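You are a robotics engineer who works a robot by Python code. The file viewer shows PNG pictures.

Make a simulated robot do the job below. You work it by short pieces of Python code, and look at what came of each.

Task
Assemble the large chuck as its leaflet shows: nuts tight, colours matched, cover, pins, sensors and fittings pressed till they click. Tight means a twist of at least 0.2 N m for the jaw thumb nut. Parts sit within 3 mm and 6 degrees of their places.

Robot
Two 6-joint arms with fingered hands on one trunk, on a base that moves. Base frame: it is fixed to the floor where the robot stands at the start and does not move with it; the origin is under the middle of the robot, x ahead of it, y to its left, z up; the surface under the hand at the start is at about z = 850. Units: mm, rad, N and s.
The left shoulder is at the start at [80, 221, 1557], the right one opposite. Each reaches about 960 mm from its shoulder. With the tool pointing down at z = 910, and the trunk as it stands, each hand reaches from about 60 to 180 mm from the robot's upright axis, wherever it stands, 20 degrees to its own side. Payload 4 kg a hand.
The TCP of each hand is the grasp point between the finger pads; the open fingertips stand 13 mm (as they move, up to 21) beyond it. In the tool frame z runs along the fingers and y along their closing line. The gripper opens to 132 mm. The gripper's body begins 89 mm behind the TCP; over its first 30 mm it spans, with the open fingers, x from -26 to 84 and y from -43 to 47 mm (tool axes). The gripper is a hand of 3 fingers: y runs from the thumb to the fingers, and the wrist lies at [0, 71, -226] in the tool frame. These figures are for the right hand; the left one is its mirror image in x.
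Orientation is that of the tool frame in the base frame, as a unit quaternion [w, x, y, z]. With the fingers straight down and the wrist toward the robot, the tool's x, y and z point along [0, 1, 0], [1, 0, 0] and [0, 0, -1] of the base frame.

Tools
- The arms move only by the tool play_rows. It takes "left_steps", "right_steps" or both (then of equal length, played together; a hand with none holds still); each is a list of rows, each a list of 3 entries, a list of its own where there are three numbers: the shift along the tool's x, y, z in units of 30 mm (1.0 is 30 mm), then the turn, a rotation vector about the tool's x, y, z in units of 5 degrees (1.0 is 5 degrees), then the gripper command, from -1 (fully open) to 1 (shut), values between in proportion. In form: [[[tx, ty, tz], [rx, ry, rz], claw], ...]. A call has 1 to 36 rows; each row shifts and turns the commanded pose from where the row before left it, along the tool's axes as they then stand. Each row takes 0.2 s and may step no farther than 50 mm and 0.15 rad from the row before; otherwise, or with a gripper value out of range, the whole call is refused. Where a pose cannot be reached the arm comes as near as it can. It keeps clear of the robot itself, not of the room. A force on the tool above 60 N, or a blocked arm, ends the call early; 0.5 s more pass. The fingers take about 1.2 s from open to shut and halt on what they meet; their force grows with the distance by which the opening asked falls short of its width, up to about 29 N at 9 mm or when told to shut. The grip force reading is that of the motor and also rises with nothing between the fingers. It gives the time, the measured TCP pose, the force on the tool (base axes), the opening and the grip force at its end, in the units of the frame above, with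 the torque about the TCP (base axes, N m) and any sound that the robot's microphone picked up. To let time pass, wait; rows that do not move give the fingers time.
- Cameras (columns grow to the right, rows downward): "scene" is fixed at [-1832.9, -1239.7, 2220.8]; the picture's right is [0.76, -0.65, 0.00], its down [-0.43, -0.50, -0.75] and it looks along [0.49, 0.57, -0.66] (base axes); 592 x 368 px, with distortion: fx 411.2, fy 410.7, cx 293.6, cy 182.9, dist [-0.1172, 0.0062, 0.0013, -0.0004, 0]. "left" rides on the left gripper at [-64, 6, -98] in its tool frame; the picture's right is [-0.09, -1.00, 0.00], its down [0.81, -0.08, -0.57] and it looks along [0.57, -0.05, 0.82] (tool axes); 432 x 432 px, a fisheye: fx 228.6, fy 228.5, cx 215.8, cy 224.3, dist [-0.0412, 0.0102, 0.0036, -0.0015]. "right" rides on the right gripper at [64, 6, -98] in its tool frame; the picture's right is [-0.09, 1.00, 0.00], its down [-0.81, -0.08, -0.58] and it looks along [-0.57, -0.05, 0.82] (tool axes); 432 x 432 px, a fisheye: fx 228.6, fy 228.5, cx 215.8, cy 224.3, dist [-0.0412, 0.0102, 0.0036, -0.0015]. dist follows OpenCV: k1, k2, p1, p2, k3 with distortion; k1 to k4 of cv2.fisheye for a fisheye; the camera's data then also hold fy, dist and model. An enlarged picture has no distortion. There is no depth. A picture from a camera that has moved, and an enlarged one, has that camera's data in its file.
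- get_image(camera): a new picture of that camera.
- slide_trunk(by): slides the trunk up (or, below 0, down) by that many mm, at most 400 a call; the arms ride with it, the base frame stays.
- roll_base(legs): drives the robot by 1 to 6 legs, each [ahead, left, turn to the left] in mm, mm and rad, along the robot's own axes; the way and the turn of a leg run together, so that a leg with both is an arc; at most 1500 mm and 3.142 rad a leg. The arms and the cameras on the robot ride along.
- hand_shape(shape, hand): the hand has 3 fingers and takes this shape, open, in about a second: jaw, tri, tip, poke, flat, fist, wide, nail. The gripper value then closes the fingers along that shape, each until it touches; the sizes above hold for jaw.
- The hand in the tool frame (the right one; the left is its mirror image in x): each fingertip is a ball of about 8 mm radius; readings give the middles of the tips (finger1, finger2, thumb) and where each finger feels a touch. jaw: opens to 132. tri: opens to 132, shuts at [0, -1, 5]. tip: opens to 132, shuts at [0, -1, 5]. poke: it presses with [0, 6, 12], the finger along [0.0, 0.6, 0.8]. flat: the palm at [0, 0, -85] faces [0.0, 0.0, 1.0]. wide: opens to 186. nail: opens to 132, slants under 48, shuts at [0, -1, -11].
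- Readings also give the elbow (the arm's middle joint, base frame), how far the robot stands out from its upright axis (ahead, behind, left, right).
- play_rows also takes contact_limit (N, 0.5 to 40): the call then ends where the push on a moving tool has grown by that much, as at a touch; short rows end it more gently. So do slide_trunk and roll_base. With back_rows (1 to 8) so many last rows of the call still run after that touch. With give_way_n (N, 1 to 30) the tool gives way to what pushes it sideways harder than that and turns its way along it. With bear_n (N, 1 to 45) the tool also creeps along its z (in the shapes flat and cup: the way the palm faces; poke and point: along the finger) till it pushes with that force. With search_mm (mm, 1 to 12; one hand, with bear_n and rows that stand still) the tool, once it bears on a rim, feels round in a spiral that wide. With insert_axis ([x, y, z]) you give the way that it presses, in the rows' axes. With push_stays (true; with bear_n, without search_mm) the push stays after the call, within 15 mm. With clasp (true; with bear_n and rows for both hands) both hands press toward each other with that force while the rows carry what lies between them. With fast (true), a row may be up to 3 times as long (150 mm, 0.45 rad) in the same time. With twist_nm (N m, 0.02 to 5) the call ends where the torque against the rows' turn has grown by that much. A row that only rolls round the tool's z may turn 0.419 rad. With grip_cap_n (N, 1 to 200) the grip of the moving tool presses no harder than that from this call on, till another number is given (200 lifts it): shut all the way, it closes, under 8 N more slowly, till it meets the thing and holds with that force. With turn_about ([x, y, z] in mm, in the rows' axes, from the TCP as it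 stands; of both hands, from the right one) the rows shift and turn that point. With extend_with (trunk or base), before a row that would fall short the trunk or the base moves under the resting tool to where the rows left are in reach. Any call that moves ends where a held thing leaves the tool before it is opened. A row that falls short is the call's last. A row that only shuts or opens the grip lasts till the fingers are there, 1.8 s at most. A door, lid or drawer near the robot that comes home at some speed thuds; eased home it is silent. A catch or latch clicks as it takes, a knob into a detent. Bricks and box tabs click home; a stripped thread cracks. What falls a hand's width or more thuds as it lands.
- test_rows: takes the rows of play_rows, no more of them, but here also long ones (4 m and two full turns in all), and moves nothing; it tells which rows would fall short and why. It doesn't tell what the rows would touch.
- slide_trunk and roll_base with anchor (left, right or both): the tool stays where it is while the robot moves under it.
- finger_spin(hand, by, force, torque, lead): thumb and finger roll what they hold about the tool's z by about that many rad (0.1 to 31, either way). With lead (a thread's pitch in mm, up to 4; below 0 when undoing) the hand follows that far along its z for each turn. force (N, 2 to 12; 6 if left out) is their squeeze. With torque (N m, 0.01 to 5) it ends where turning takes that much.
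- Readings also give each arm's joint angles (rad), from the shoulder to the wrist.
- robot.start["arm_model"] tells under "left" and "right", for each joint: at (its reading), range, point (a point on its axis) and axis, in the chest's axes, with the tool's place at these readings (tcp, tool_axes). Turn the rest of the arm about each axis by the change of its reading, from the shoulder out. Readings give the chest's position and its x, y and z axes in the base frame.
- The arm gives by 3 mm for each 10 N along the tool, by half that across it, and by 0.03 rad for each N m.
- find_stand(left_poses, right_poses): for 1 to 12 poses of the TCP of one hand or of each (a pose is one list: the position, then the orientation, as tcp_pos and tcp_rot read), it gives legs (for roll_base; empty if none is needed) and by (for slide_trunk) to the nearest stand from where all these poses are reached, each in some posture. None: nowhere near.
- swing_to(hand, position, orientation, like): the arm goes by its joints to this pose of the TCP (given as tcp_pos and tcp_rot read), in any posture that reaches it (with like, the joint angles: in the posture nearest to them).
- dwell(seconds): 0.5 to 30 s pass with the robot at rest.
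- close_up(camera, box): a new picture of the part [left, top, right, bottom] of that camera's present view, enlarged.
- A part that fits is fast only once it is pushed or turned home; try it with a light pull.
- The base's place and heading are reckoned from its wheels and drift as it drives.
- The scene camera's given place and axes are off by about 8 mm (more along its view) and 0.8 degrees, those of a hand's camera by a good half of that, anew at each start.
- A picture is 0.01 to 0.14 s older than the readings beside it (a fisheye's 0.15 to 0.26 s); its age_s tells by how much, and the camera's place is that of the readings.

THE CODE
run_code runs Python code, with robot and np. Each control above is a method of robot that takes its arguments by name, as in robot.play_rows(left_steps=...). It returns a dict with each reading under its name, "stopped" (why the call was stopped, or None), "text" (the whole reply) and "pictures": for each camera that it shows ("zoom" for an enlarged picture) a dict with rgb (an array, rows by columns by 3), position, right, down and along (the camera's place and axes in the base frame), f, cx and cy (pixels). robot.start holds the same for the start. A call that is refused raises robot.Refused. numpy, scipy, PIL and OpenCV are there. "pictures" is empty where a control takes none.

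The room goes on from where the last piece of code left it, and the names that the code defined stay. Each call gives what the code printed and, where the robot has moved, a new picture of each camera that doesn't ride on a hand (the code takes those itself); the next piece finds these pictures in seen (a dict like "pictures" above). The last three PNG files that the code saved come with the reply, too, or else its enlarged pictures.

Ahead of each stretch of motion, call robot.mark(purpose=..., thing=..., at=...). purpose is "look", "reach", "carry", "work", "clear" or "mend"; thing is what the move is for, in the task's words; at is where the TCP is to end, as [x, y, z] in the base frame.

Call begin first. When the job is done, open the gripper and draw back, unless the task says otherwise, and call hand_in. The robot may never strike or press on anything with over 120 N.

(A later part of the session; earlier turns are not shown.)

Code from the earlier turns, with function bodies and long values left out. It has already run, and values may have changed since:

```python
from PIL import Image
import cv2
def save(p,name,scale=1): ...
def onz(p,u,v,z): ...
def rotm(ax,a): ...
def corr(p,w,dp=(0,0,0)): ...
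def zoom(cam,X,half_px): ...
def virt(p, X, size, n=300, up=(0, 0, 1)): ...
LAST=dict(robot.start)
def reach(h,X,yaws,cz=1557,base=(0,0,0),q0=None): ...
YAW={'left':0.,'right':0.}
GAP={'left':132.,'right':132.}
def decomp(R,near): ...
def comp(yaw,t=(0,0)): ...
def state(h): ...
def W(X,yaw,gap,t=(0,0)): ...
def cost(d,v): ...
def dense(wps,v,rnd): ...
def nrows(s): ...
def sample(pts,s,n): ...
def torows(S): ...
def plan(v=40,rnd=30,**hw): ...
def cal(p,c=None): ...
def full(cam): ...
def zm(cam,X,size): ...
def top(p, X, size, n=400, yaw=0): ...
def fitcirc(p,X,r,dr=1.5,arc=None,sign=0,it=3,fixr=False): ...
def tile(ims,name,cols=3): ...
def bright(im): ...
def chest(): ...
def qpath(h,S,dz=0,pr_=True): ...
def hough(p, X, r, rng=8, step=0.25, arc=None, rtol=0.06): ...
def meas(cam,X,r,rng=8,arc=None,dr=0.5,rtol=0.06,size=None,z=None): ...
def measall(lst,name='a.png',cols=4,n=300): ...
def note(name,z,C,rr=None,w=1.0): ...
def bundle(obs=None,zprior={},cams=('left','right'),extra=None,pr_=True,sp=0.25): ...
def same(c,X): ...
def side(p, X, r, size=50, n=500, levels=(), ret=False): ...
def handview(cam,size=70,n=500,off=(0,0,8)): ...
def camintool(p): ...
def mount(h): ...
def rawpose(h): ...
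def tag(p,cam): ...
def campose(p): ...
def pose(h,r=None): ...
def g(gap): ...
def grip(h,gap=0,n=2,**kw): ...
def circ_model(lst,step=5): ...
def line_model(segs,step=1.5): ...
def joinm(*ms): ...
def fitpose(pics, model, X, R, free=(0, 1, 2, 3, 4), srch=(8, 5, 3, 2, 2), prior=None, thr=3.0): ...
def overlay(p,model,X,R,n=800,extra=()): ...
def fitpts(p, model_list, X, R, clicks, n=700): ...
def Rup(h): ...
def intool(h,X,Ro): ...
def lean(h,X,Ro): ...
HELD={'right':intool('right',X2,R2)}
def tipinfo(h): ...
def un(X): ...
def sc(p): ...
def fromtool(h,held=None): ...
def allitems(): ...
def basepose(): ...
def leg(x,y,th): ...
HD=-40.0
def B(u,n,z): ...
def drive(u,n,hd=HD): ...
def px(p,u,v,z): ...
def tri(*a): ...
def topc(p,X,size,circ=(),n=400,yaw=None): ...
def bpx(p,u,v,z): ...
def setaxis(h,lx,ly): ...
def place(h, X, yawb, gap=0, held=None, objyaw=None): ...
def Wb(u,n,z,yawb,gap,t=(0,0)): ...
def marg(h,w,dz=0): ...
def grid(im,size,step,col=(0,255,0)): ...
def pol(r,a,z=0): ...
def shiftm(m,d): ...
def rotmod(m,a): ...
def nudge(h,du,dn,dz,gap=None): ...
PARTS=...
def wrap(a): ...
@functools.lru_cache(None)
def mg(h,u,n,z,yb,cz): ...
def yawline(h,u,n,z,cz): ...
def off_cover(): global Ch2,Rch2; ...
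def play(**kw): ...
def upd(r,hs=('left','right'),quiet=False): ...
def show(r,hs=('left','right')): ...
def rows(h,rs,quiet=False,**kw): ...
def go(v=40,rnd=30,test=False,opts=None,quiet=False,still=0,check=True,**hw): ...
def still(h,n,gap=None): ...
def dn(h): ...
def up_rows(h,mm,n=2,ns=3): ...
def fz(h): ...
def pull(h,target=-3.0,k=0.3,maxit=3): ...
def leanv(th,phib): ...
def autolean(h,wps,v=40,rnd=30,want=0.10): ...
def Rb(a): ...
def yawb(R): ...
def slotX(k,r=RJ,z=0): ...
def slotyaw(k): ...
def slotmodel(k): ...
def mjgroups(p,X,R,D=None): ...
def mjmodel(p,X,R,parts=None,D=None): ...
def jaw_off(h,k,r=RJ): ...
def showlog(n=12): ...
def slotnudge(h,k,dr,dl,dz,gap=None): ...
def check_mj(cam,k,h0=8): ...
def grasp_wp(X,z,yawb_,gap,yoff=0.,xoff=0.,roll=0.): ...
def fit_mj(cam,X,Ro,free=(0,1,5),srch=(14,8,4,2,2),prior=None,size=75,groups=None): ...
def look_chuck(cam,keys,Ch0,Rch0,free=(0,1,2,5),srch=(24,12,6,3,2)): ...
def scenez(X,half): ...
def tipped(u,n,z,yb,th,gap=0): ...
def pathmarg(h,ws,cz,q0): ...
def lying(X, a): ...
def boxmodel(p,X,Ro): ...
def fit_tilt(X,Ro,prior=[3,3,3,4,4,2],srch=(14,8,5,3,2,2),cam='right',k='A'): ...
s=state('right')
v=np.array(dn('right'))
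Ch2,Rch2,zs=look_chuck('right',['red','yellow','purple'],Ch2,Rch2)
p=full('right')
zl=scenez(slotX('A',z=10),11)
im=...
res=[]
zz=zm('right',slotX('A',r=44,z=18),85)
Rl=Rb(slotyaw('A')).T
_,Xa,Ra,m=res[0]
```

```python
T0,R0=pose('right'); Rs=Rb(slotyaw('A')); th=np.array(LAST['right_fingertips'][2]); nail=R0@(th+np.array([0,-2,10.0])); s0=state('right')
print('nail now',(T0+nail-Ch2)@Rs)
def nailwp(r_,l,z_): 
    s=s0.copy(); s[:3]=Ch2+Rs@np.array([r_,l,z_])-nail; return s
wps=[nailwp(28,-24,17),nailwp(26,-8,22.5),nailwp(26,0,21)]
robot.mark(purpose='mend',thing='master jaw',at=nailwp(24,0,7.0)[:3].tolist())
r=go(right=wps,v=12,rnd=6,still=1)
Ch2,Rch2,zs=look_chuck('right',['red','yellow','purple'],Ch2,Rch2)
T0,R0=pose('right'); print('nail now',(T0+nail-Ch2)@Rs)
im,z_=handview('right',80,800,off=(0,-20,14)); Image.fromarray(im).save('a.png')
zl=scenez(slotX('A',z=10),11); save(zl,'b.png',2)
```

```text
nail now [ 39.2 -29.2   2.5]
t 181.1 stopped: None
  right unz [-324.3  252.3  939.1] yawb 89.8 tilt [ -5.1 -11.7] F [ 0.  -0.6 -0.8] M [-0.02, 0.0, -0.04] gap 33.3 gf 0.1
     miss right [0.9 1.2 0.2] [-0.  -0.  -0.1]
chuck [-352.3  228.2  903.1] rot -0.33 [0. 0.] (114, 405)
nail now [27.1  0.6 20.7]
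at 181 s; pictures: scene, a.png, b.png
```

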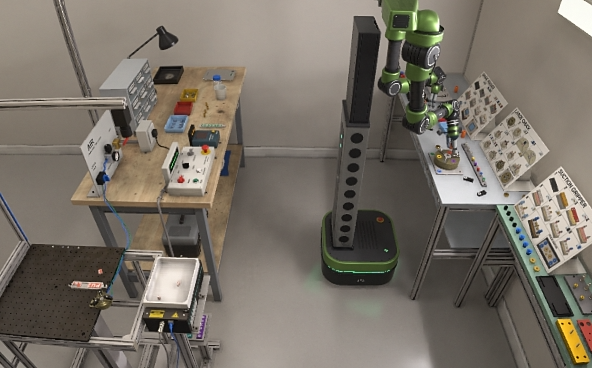

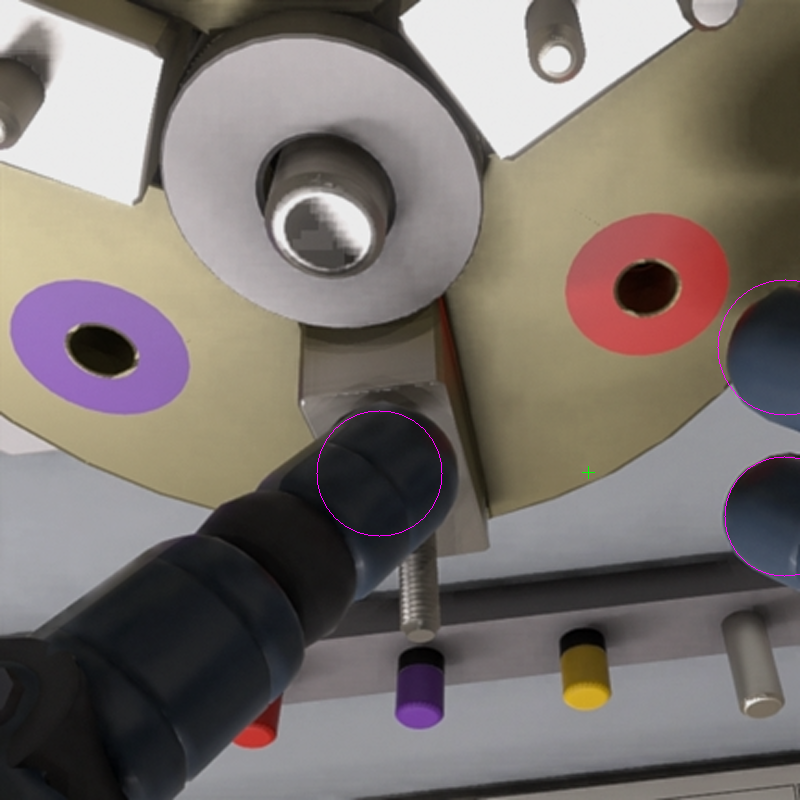

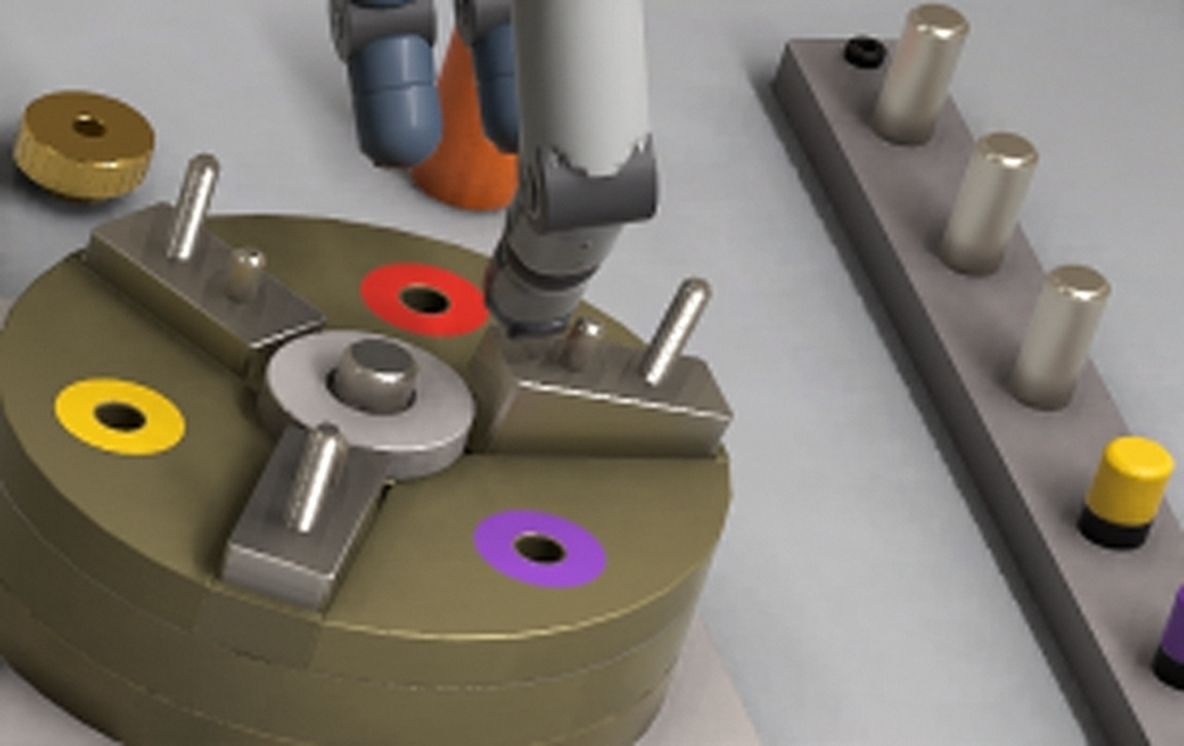

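```python
w1=slotnudge('right','A',-0.8,-0.3,-5); w2=slotnudge('right','A',-3.0,-0.3,-13.5)
r=go(right=[w1,w2],v=3,rnd=1,still=2,opts=dict(contact_limit=10)); tipinfo('right')
T0,R0=pose('right'); print('nail now',(T0+nail-Ch2)@Rs)
zl=scenez(slotX('A',z=10),11); save(zl,'b.png',2)
```

```text
t 183.0 stopped: None
  right unz [-324.5  249.4  927.7] yawb 89.8 tilt [ -5.3 -11.7] F [-0.7 -0.3  3.2] M [-0.08, 0.02, 0.02] gap 33.4 gf 0.0
     tips [[12.2, 24.2, 4.7], [-12.0, 24.8, 4.7], [-0.3, -24.7, 4.2]] touch [None, None, [4.8, -27.1, 14.0]]
     miss right [0.1 0.1 2.1] [-0.  -0.2  0.1]
centres z [921.9 927.2 922.2]
  touch 2 [ -35.6 -427.8  911.4] dist 11.3 down 73 deg
nail now [24.1  0.4  9.3]
at 183 s; pictures: scene, b.png
```

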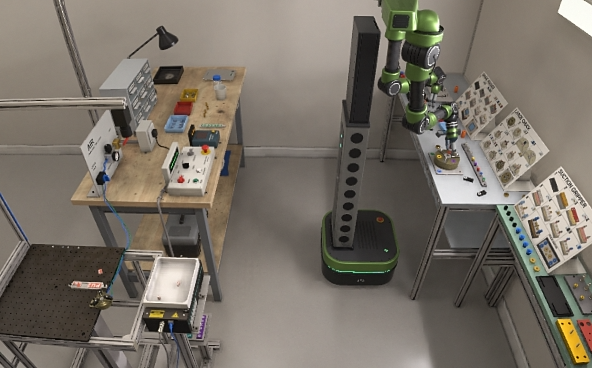

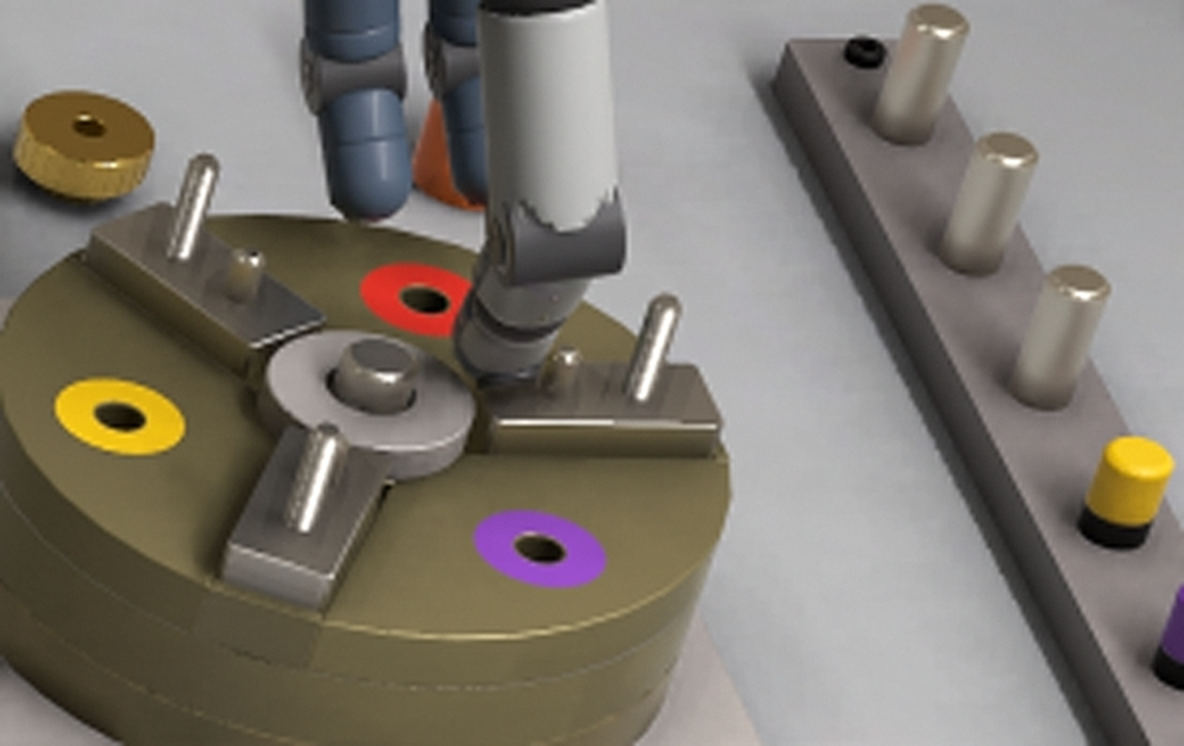

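```python
print(PARTS)
s=state('right'); w1=s.copy(); w1[2]=962; w1[6]=33
wr=grasp_wp(B(-602,347,0),900,115.7,33,0.3,roll=3.5); w2=wr.copy(); w2[:3]=B(-470,300,972); w2[3]=wr[3]-14; w2[4:6]=(-1,-6); w3=wr.copy(); w3[2]=945
wl=grasp_wp(B(1,225,0),900,-116,33,0.3,roll=3.5); wl1=wl.copy(); wl1[2]=945
S=go(right=[w1,w2,w3,wr],left=[wl1,wl],v=40,test=True); q=qpath('right',S['right'],pr_=False); print(q[:,-1].round(2)); q=qpath('left',S['left'],pr_=False); print(q[:,-1].round(2))
print(marg('right',grasp_wp(B(-602,347,0),864,115.7,33,0.3,roll=3.5))[0],marg('left',grasp_wp(B(1,225,0),864,-116,33,0.3,roll=3.5))[0])
```

```text
{'mj1': (np.float64(-74.73434593415415), np.float64(216.23917638542488), np.float64(139.63524704653696)), 'mj2': (np.float64(-118.27727450618924), np.float64(343.3795006478778), np.float64(7.59359163942932)), 'mj3': (np.float64(-327.27376733952724), np.float64(448.7171782636583), np.float64(90.9690973381305)), 'tj3': (1, 225, 154), 'tj1': (-489, 312, -25.5), 'tj2': (-602, 347, 25.7)}
11 rows: every row is in reach
[0.2 0.2 0.2 0.2 0.3 0.3 0.4 0.5 0.6 0.7 0.8 0.8]
[0.6 0.6 0.7 0.7 0.7 0.8 0.8 0.8 0.8 0.9 0.9 0.9]
0.91 0.99
at 183 s; pictures: scene
```

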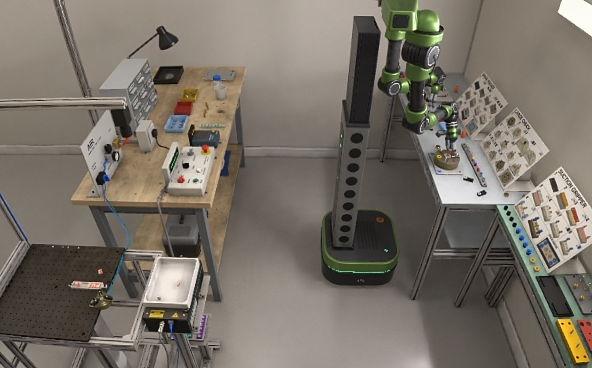

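```python
w1[2]=968
robot.mark(purpose='reach',thing='top jaw',at=wr[:3].tolist())
r=go(right=[w1,w2,w3,wr],left=[wl1,wl],v=40,still=2)
ims=[]
for h,X in (('right',B(-602,347,862)),('left',B(1,225,862))):
    zz=zm(h,X,85); ims.append(cv2.resize((255*(zz['rgb']/255.)**0.6).astype(np.uint8),(800,800),interpolation=cv2.INTER_CUBIC))
tile(ims,'a.png',2)
tile([cv2.resize(bright(full(h)['rgb']),(800,800)) for h in ('right','left')],'b.png',2)
```

```text
t 186.5 stopped: None
  right unz [-604.3  346.2  897.1] yawb 115.7 tilt [ 3.6 -0.7] F [-0.4  0.2 -0.3] M [0.01, 0.01, 0.04] gap 33.1 gf 0.0
  left unz [ -1.4 226.5 900.6] yawb -116.2 tilt [-1.5  3.1] F [ 0.2  0.1 -0. ] M [0.02, 0.03, 0.01] gap 33.2 gf 0.0
     miss right [-1.8 -1.1 -2.9] [0.  0.2 0.2]
     miss left [-3.   1.2  0.6] [-0.2 -0.1 -0.1]
at 187 s; pictures: scene, a.png, b.png
```

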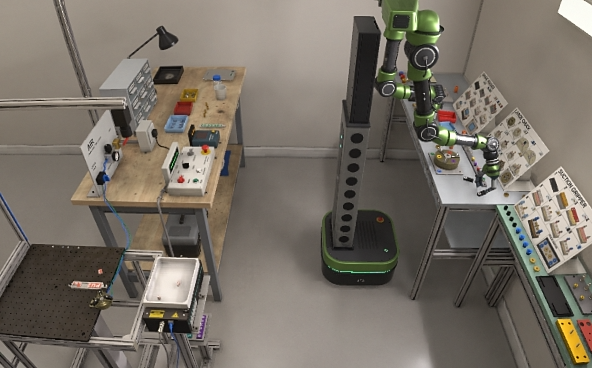

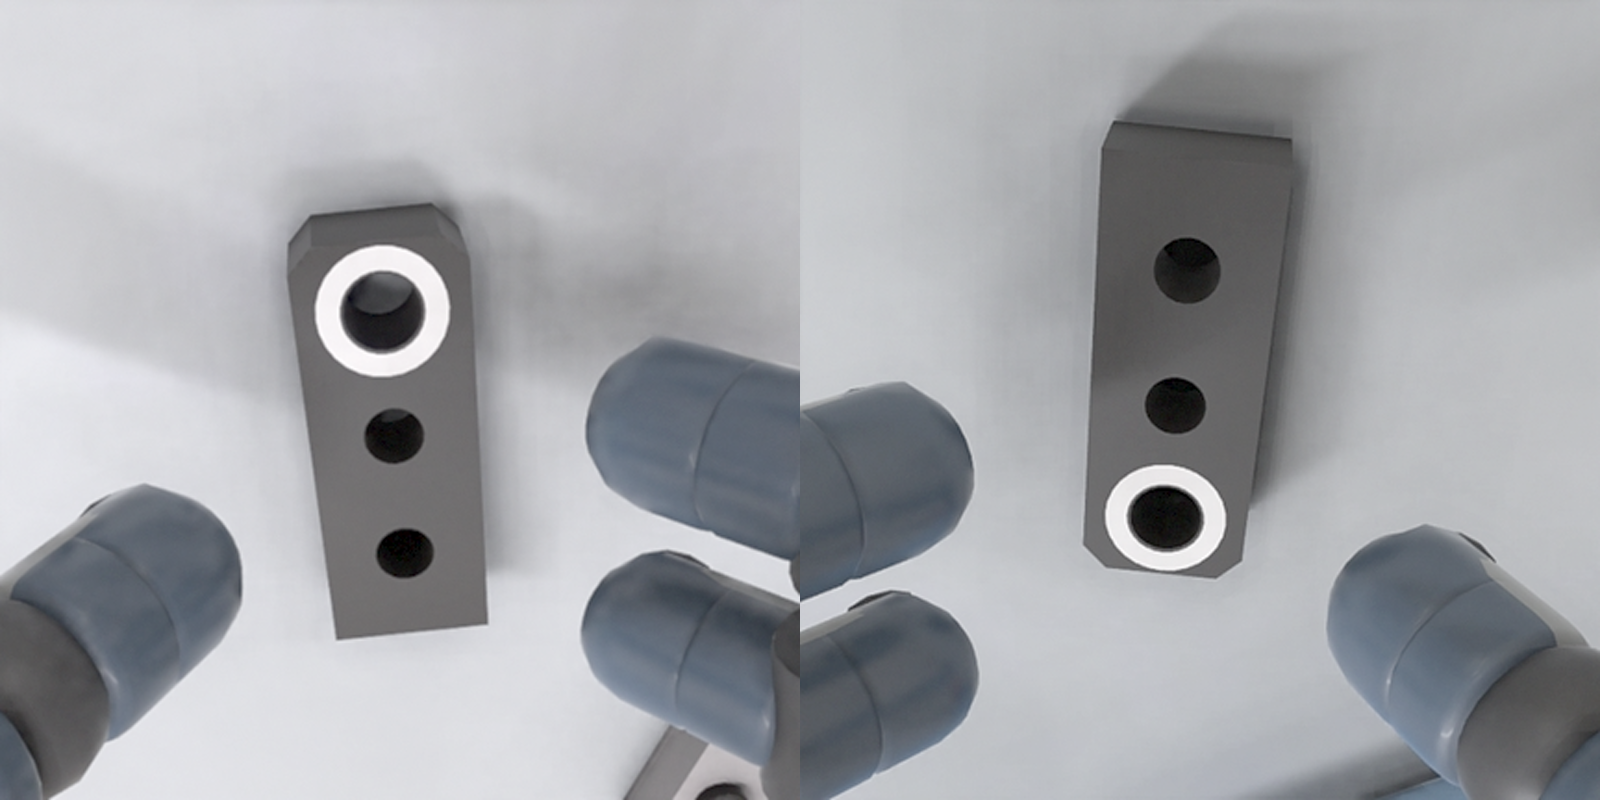

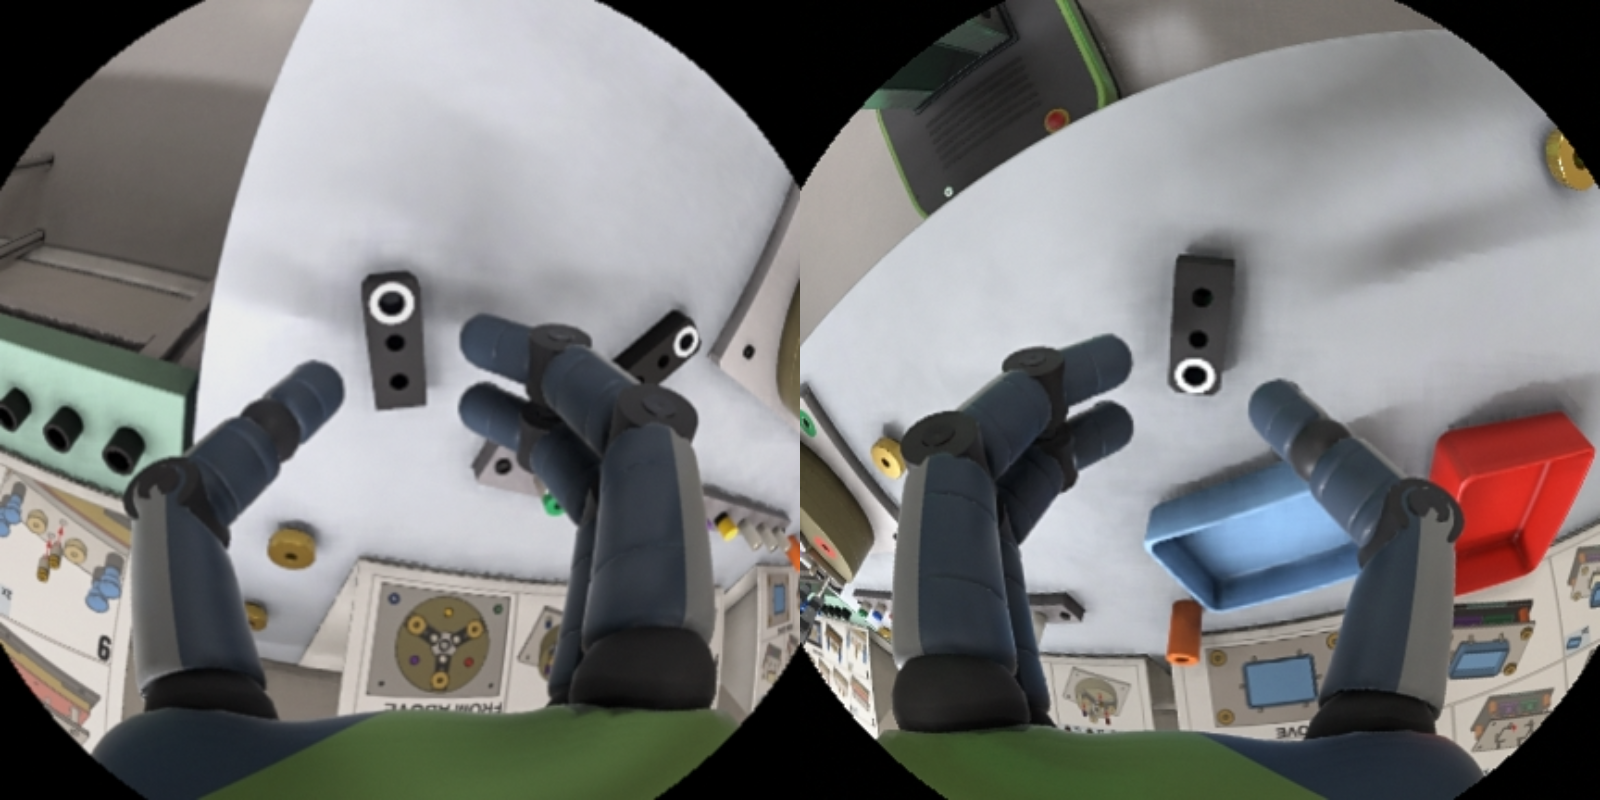

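```python
zR=zm('right',B(-602,347,862),85); zL=zm('left',B(1,225,862),85)
def p8(p,u,v,z): return onz(p,(u+.5)*432/800-.5,(v+.5)*432/800-.5,z)
for nm,zz,pts in (('R',zR,dict(ring=(383,311),dow=(394,436),stud=(405,553),c1=(337,639),c2=(488,624),c3=(289,283),c4=(470,262),c5=(310,249),c6=(440,236),b1=(310,216),b2=(432,204),b3=(289,243),b4=(464,224))),
                  ('L',zL,dict(ring=(366,517),dow=(375,405),stud=(387,270),c1=(303,149),c2=(491,167),c3=(284,544),c4=(442,560),c5=(301,568),c6=(417,578),b1=(315,121),b2=(492,139)))):
  for zt in (861,863):
    C={}
    for k,r_ in (('stud',3.4),('dow',3.3),('ring',7.4)):
        X=p8(zz,*pts[k],zt); C[k],rr,e=fitcirc(zz,X,r_,1.0,it=3); print(nm,zt,k,un(C[k]),round(rr,2),round(e,2))
    ex=C['stud']-C['ring']; L=np.linalg.norm(ex); ex/=L; Ro=np.stack([ex,np.cross([0,0,1],ex),[0,0,1]],1)
    print(' dist',L,np.linalg.norm(C['stud']-C['dow']),'yaw',yawb(Ro))
    print({k:((p8(zz,*v,zt if k[0]=='c' else zt-12)-C['stud'])@Ro)[:2].round(1).tolist() for k,v in pts.items() if k[0] in 'cb'})
```

```text
R 861 stud [-595.7  362.9  861. ] 3.64 0.04
R 861 dow [-602.6  348.2  861. ] 3.56 0.03
R 861 ring [-609.   334.5  861. ] 7.52 0.03
 dist 31.35428834427126 16.209454568177286 yaw 25.218279480931272
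{'c1': [12.0, -9.9], 'c2': [12.1, 10.1], 'c3': [-35.7, -9.9], 'c4': [-36.0, 10.1], 'c5': [-39.2, -7.2], 'c6': [-39.2, 7.0], 'b1': [-39.4, -7.1], 'b2': [-39.3, 7.2], 'b3': [-36.5, -9.9], 'b4': [-36.7, 10.8]}
R 863 stud [-596.2  361.8  863. ] 3.58 0.03
R 863 dow [-603.   347.4  863. ] 3.5 0.03
R 863 ring [-609.4  333.9  863. ] 7.41 0.03
 dist 30.883218694676646 15.968453413396267 yaw 25.21122312300284
{'c1': [11.8, -9.8], 'c2': [11.9, 10.0], 'c3': [-35.2, -9.8], 'c4': [-35.5, 10.0], 'c5': [-38.6, -7.1], 'c6': [-38.6, 6.9], 'b1': [-38.7, -7.0], 'b2': [-38.7, 7.1], 'b3': [-35.9, -9.8], 'b4': [-36.1, 10.6]}
L 861 stud [  6.5 207.2 861. ] 3.68 0.02
L 861 dow [ -0.4 221.7 861. ] 3.57 0.02
L 861 ring [ -7.  235.4 861. ] 7.47 0.03
 dist 31.3226190328306 16.113153912299826 yaw 154.334217599701
{'c1': [12.0, 9.8], 'c2': [12.1, -9.9], 'c3': [-36.2, 9.9], 'c4': [-36.1, -10.1], 'c5': [-39.5, 7.6], 'c6': [-39.2, -7.2], 'b1': [12.0, 9.8], 'b2': [12.0, -10.1]}
L 863 stud [  6.9 206.6 863. ] 3.62 0.02
L 863 dow [ -0.  220.9 863. ] 3.51 0.03
L 863 ring [ -6.5 234.4 863. ] 7.36 0.03
 dist 30.88000668811704 15.900529312232976 yaw 154.34171286890137
{'c1': [11.8, 9.7], 'c2': [11.9, -9.7], 'c3': [-35.7, 9.8], 'c4': [-35.6, -10.0], 'c5': [-38.9, 7.5], 'c6': [-38.6, -7.1], 'b1': [11.8, 9.7], 'b2': [11.8, -10.0]}
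at 187 s; pictures: 698_zoom.png, 699_zoom.png
```

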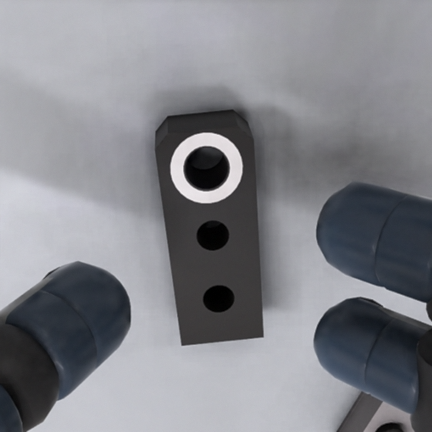

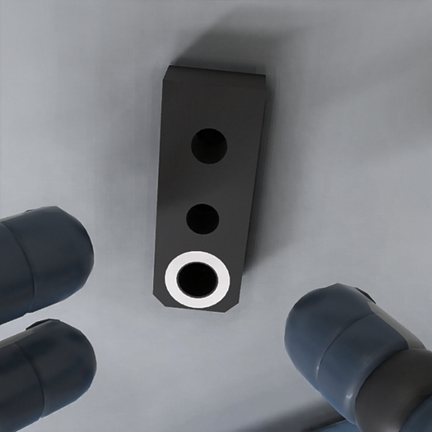

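```python
TJH=12.0
def tjgroups(p,X,R):
    c=R.T@(p['position']-X); G={}
    G['stud']=circ_model([(3.6,0)],12); G['dow']=shiftm(circ_model([(3.53,0)],12),[-16,0,0]); G['ring']=shiftm(circ_model([(7.43,0)],6),[-31,0,0])
    for sy in (-1,1):
        if c[1]*sy<10: G['y%+d'%sy]=line_model([([-35,sy*9.95,0],[11,sy*9.95,0])],1.5)
        else: G['y%+d'%sy]=line_model([([-35,sy*9.95,-TJH],[11,sy*9.95,-TJH])],1.5)
    G['e+']=line_model([([12,-9,0 if c[0]<12 else -TJH],[12,9,0 if c[0]<12 else -TJH])],0.8)
    G['e-']=line_model([([-39,-6,0 if c[0]>-39 else -TJH],[-39,6,0 if c[0]>-39 else -TJH])],0.8)
    return G
def fit_tj(cam,X,Ro,free=(0,1,2,5),srch=(14,8,4,2,2),prior=None,size=75,skip=()):
    zz=zm(cam,X+Ro@np.array([-13.5,0,-3]),size); G=tjgroups(zz,X,Ro); m=joinm(*[G[k] for k in G if k not in skip]); X,Ro,n_=fitpose(zz,m,X,Ro,free=free,srch=srch,prior=prior,thr=2.0)
    print('topjaw',cam,un(X),'yaw %.2f'%yawb(Ro),'tilt',np.degrees(un(Ro[:,2])[:2]),n_); return X,Ro,overlay(zz,m,X,Ro,800)
TJ={}
X,Ro,i1=fit_tj('right',B(-596,362.2,862.3),Rb(25.2)); TJ['right']=(X,Ro)
X,Ro,i2=fit_tj('left',B(6.7,206.9,862),Rb(154.3)); TJ['left']=(X,Ro)
tile([i1,i2],'a.png',2)
WG={}
for h in TJ:
    X,Ro=TJ[h]; yb=yawb(Ro)+90; yb-=360*round((yb-(YAW[h]-HD))/360)
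    WG[h]=grasp_wp(X+Ro@np.array([-13.,0,0]),X[2]-12+17.3,yb,27,0.3,roll=3.5); print(h,un(WG[h][:3]),WG[h])
```

```text
topjaw right [-596.2  362.1  862.6] yaw 25.21 tilt [0. 0.] (175, 217)
topjaw left [  6.8 206.8 862.4] yaw 154.35 tilt [0. 0.] (196, 217)
right [-602.2  350.5  867.9] [-118.6 -686.7  867.9   75.2    3.4   -0.9   27. ]
left [  1.7 218.7 867.7] [ 168.6 -139.3  867.7 -155.7   -1.4    3.2   27. ]
at 187 s; pictures: a.png
```

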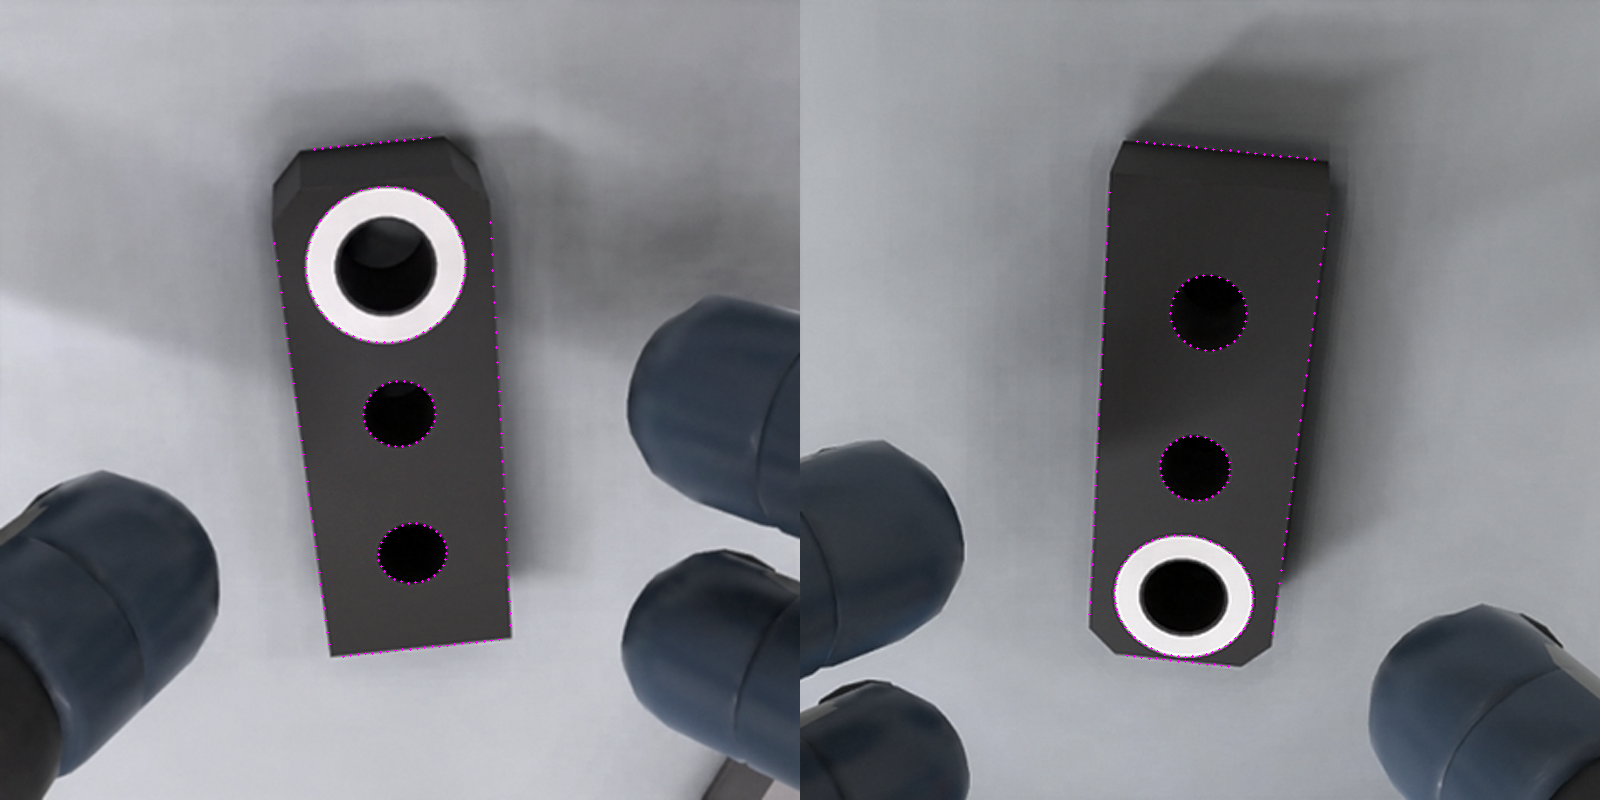

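```python
robot.mark(purpose='reach',thing='top jaw',at=WG['right'][:3].tolist())
def over(w,dz,gap=None):
    w=w.copy(); w[2]+=dz
    if gap is not None: w[6]=gap
    return w
r=go(right=[over(WG['right'],14,30),WG['right']],left=[over(WG['left'],14,30),WG['left']],v=15,rnd=5,still=2)
ims=[]
for h in ('right','left'):
    X,Ro,im=fit_tj(h,*TJ[h]); TJ[h]=(X,Ro); lean(h,X,Ro); tipinfo(h); ims.append(im)
tile(ims,'a.png',2)
```

```text
t 187.8 stopped: None
  right unz [-601.1  350.6  868. ] yawb 115.4 tilt [ 3.3 -1. ] F [-0.  -0.2 -0.1] M [0.0, 0.06, -0.01] gap 27.4 gf 0.1
  left unz [  2.1 217.5 868.4] yawb -115.7 tilt [-1.5  3.1] F [ 0.7  0.1 -0.1] M [0.04, -0.01, 0.0] gap 27.8 gf 0.1
     miss right [1.1 0.  0.1] [ 0.2 -0.1 -0.2]
     miss left [ 0.4 -1.2  0.7] [-0.1 -0.1 -0.1]
topjaw right [-596.1  361.5  862.5] yaw 25.35 tilt [0. 0.] (185, 217)
in tool [-12.01, -0.46, 5.53] axis lean deg (x,y) [-0.2  3.4]
centres z [864.6 864.2 862.7]
topjaw left [  6.9 205.6 862.1] yaw 154.28 tilt [0. 0.] (180, 217)
in tool [-12.9, 0.45, 6.34] axis lean deg (x,y) [0.1 3.5]
centres z [864.5 865.2 863.3]
at 188 s; pictures: scene, a.png
```

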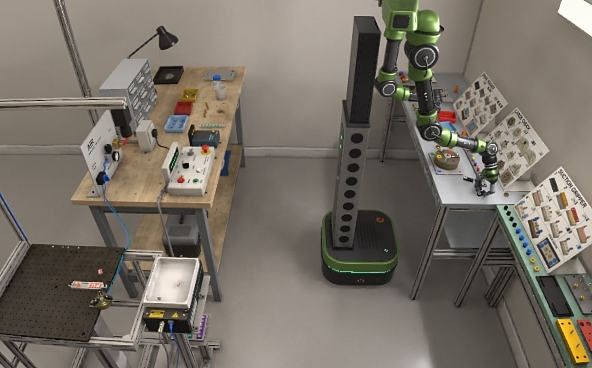

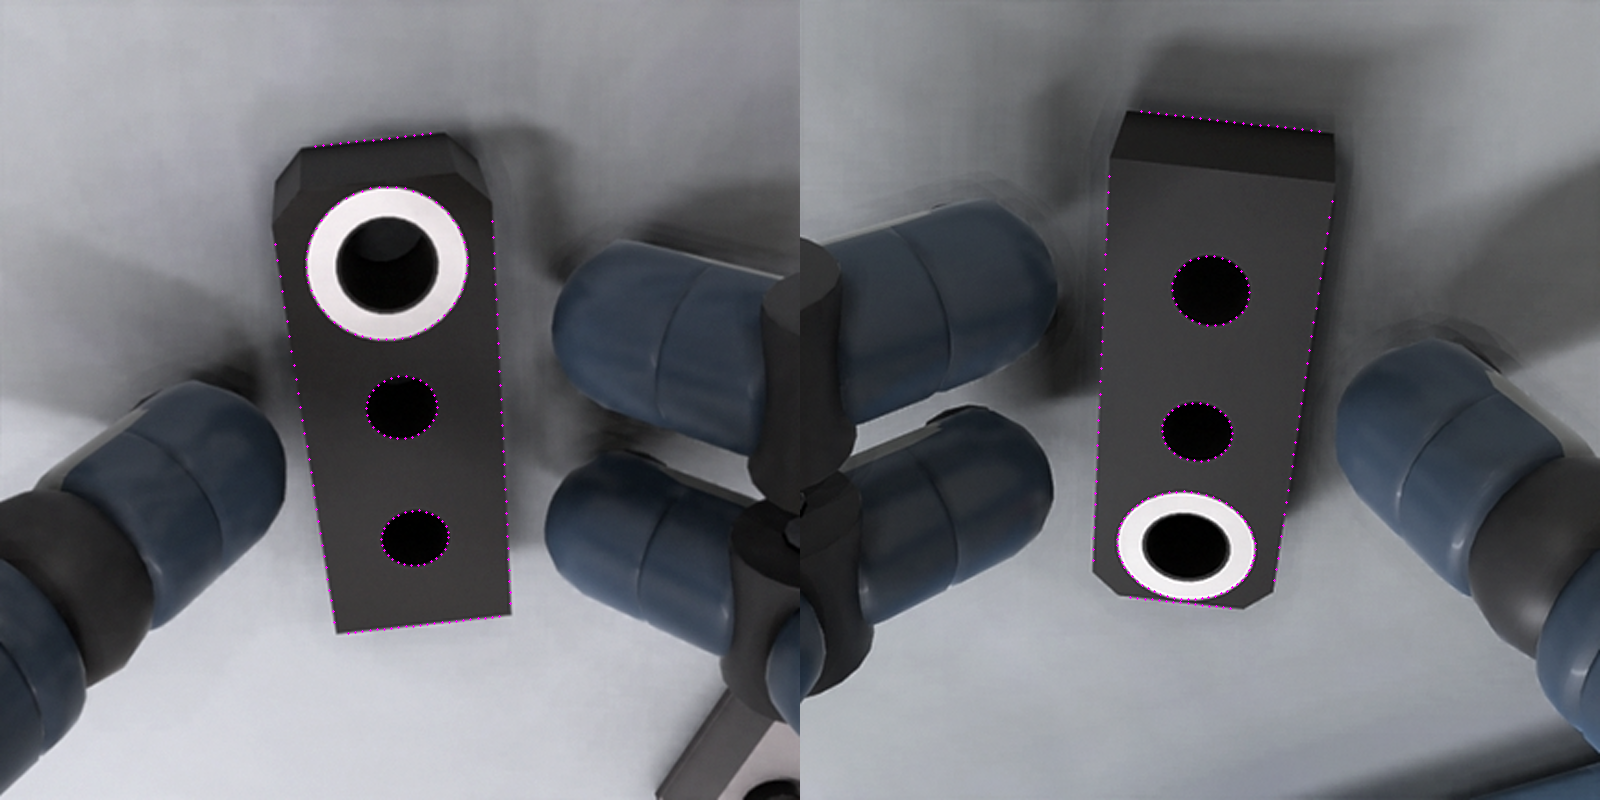

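```python
def both(rsR,rsL,**kw):
    r=play(right_steps=rsR,left_steps=rsL,**kw); GAP['right']=132*(1-rsR[-1][2])/2; GAP['left']=132*(1-rsL[-1][2])/2; return upd(r,('right','left'))
mk=lambda dz,gap:[[0,0,dz/30],[0,0,0],g(gap)]
r=both([mk(1.5,23.5),mk(0,23.5),mk(0,23.5)],[mk(2.2,23.5),mk(0,23.5),mk(0,23.5)],bear_n=3)
for h in ('right','left'): tipinfo(h)
r=both([mk(0,0)]*4,[mk(0,0)]*4,bear_n=3,grip_cap_n=10)
ims=[]
for h in ('right','left'):
    X,Ro,im=fit_tj(h,*TJ[h],free=range(6),prior=[3,3,3,2,2,2]); TJ[h]=(X,Ro); HELD[h]=lean(h,X,Ro); tipinfo(h); ims.append(im)
tile(ims,'a.png',2)
```

```text
t 189.0 stopped: None
  right unz [-601.   350.9  866. ] yawb 115.4 tilt [ 3.1 -1. ] F [ 0.5 -0.5  2.4] M [-0.05, 0.02, 0.02] gap 22.6 gf 0.1
     tips [[11.6, 19.5, 4.8], [-12.5, 19.4, 5.4], [-0.4, -19.6, 4.4]] touch [None, None, [1.8, -20.2, 13.9]]
  left unz [  3.3 217.8 864.8] yawb -115.8 tilt [-1.5  3.1] F [0.1 0.2 1.4] M [0.03, -0.01, 0.0] gap 21.3 gf 2.0
     tips [[-12.0, 16.3, 4.6], [12.0, 16.9, 5.6], [0.2, -17.2, 3.1]] touch [[-10.5, 10.4, 3.6], [11.8, 10.3, 3.8], [0.2, -13.4, 8.4]]
centres z [862.3 861.8 860.5]
  touch 2 [-124.1 -704.3  851. ] dist 9.8 down 77 deg
centres z [861.2 860.3 860.7]
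  touch 0 [ 155.  -132.2  861.8] dist 6.2 down -6 deg
  touch 1 [ 164.3 -152.5  861.7] dist 6.8 down -12 deg
  touch 2 [ 180.8 -132.4  855.7] dist 6.5 down 51 deg
t 190.8 stopped: None
  right unz [-601.2  350.4  865.1] yawb 115.5 tilt [ 3.1 -1. ] F [-0.7  0.   2.4] M [-0.05, 0.03, -0.01] gap 16.5 gf 10.2
     tips [[12.3, 15.8, 4.5], [-12.1, 14.9, 4.8], [-0.8, -17.4, 3.5]] touch [[12.4, 10.2, 5.4], [-10.9, 9.4, 4.7], [0.4, -11.8, 6.5]]
  left unz [  3.2 218.3 864.3] yawb -115.8 tilt [-1.5  3. ] F [ 0.4 -0.   3.1] M [0.05, -0.02, 0.01] gap 20.3 gf 10.1
     tips [[-12.5, 15.9, 5.0], [12.0, 16.9, 5.6], [0.2, -15.5, 3.2]] touch [[-11.1, 10.7, 3.7], [12.3, 10.4, 4.2], [-0.4, -11.6, 5.7]]
topjaw right [-595.7  361.7  862.9] yaw 24.40 tilt [0.4 0.1] (172, 217)
in tool [-12.52, -0.03, 2.27] axis lean deg (x,y) [-0.4  3.5]
centres z [861.5 861.2 860.7]
  touch 0 [-127.4 -672.5  860.3] dist 5.7 down 12 deg
  touch 1 [-105.  -679.2  861. ] dist 5.6 down 2 deg
  touch 2 [-121.2 -696.7  858. ] dist 6.5 down 25 deg
topjaw left [  7.4 206.6 863. ] yaw 153.78 tilt [0. 0.] (165, 217)
in tool [-12.35, 1.12, 1.38] axis lean deg (x,y) [0.1 3.3]
centres z [860.3 859.8 860.2]
  touch 0 [ 154.7 -132.2  861.3] dist 5.5 down -10 deg
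  touch 1 [ 164.6 -153.5  860.8] dist 6.7 down -9 deg
  touch 2 [ 179.3 -132.9  858. ] dist 4.7 down 29 deg
at 191 s; pictures: scene, a.png
```

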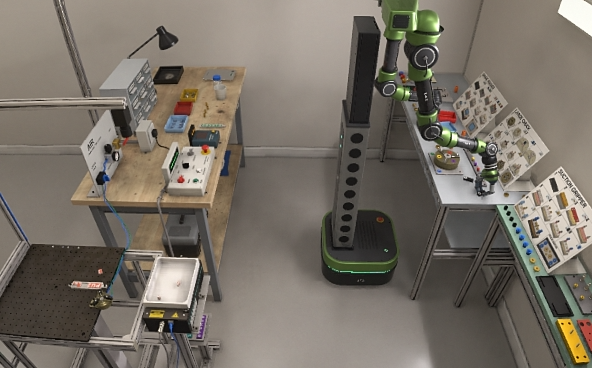

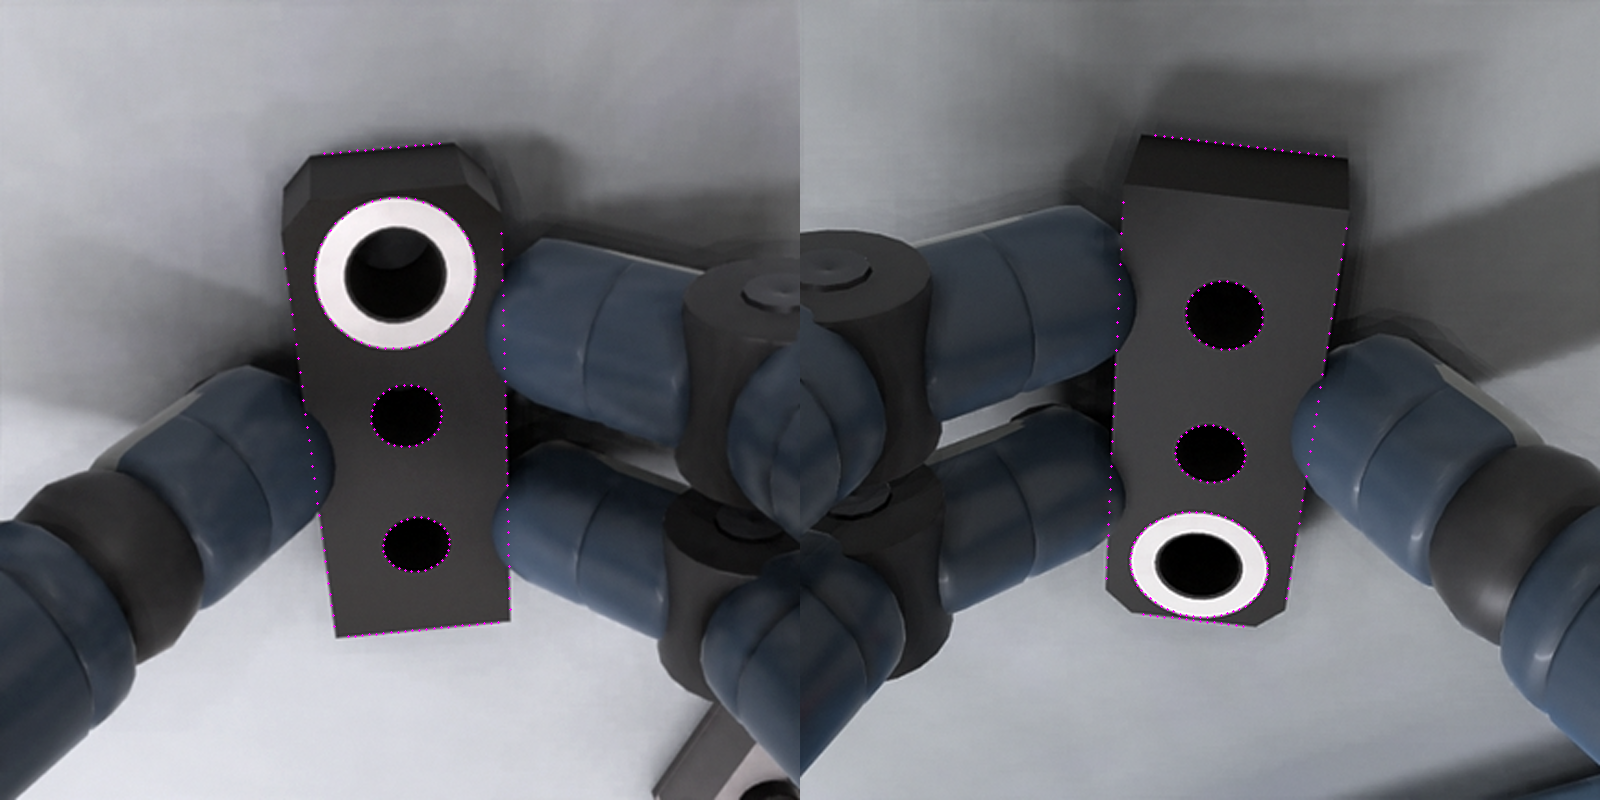

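```python
robot.mark(purpose='carry',thing='top jaw',at=slotX('A',r=37,z=52).tolist())
def liftrows(h,steps,gap=0): 
    v=-np.array(dn(h))/30; return [[(v*s).tolist(),[0,0,0],g(gap)] for s in steps]
r=both(liftrows('right',[4,8,8,0,0]),liftrows('left',[4,8,8,0,0]))
ims=[]
for h in ('right','left'):
    X,Ro,im=fit_tj(h,*fromtool(h),free=range(6),prior=[3,3,3,2,2,2]); HELD[h]=lean(h,X,Ro); tipinfo(h); ims.append(im)
tile(ims,'a.png',2)
```

```text
t 192.0 stopped: None
  right unz [-600.5  350.9  885.3] yawb 115.4 tilt [ 3.3 -1. ] F [ 0.4 -0.4 -0.2] M [0.01, 0.0, -0.01] gap 16.5 gf 10.0
     tips [[12.3, 15.8, 4.5], [-12.1, 14.9, 4.8], [-0.8, -17.4, 3.5]] touch [[11.3, 10.0, 5.2], [-10.6, 8.3, 5.0], [0.0, -9.6, 4.2]]
  left unz [  1.5 217.7 883.4] yawb -115.6 tilt [-1.4  3.1] F [ 0.   0.1 -0.1] M [0.02, 0.01, 0.01] gap 20.2 gf 10.3
     tips [[-12.5, 15.9, 5.0], [12.0, 16.9, 5.6], [0.2, -15.5, 3.2]] touch [[-11.1, 9.3, 4.0], [12.2, 10.2, 3.1], [-0.5, -9.2, 2.8]]
topjaw right [-595.   362.2  882.9] yaw 24.28 tilt [0.4 0.3] (182, 217)
in tool [-12.56, -0.04, 2.44] axis lean deg (x,y) [-0.5  3.7]
centres z [881.7 881.4 880.7]
  touch 0 [-125.5 -672.7  880.7] dist 5.9 down 10 deg
  touch 1 [-104.7 -679.9  880.8] dist 6.8 down 5 deg
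  touch 2 [-119.5 -694.6  880.5] dist 7.9 down 2 deg
topjaw left [  5.7 206.  881.6] yaw 153.93 tilt [-0.5 -0.3] (159, 217)
in tool [-12.32, 1.21, 1.81] axis lean deg (x,y) [-0.1  4.1]
centres z [879.3 878.8 879.2]
  touch 0 [ 154.5 -132.6  879.9] dist 6.8 down -5 deg
  touch 1 [ 163.3 -154.1  880.9] dist 7.2 down -17 deg
  touch 2 [ 175.7 -134.6  880. ] dist 6.4 down -7 deg
at 192 s; pictures: scene, a.png
```

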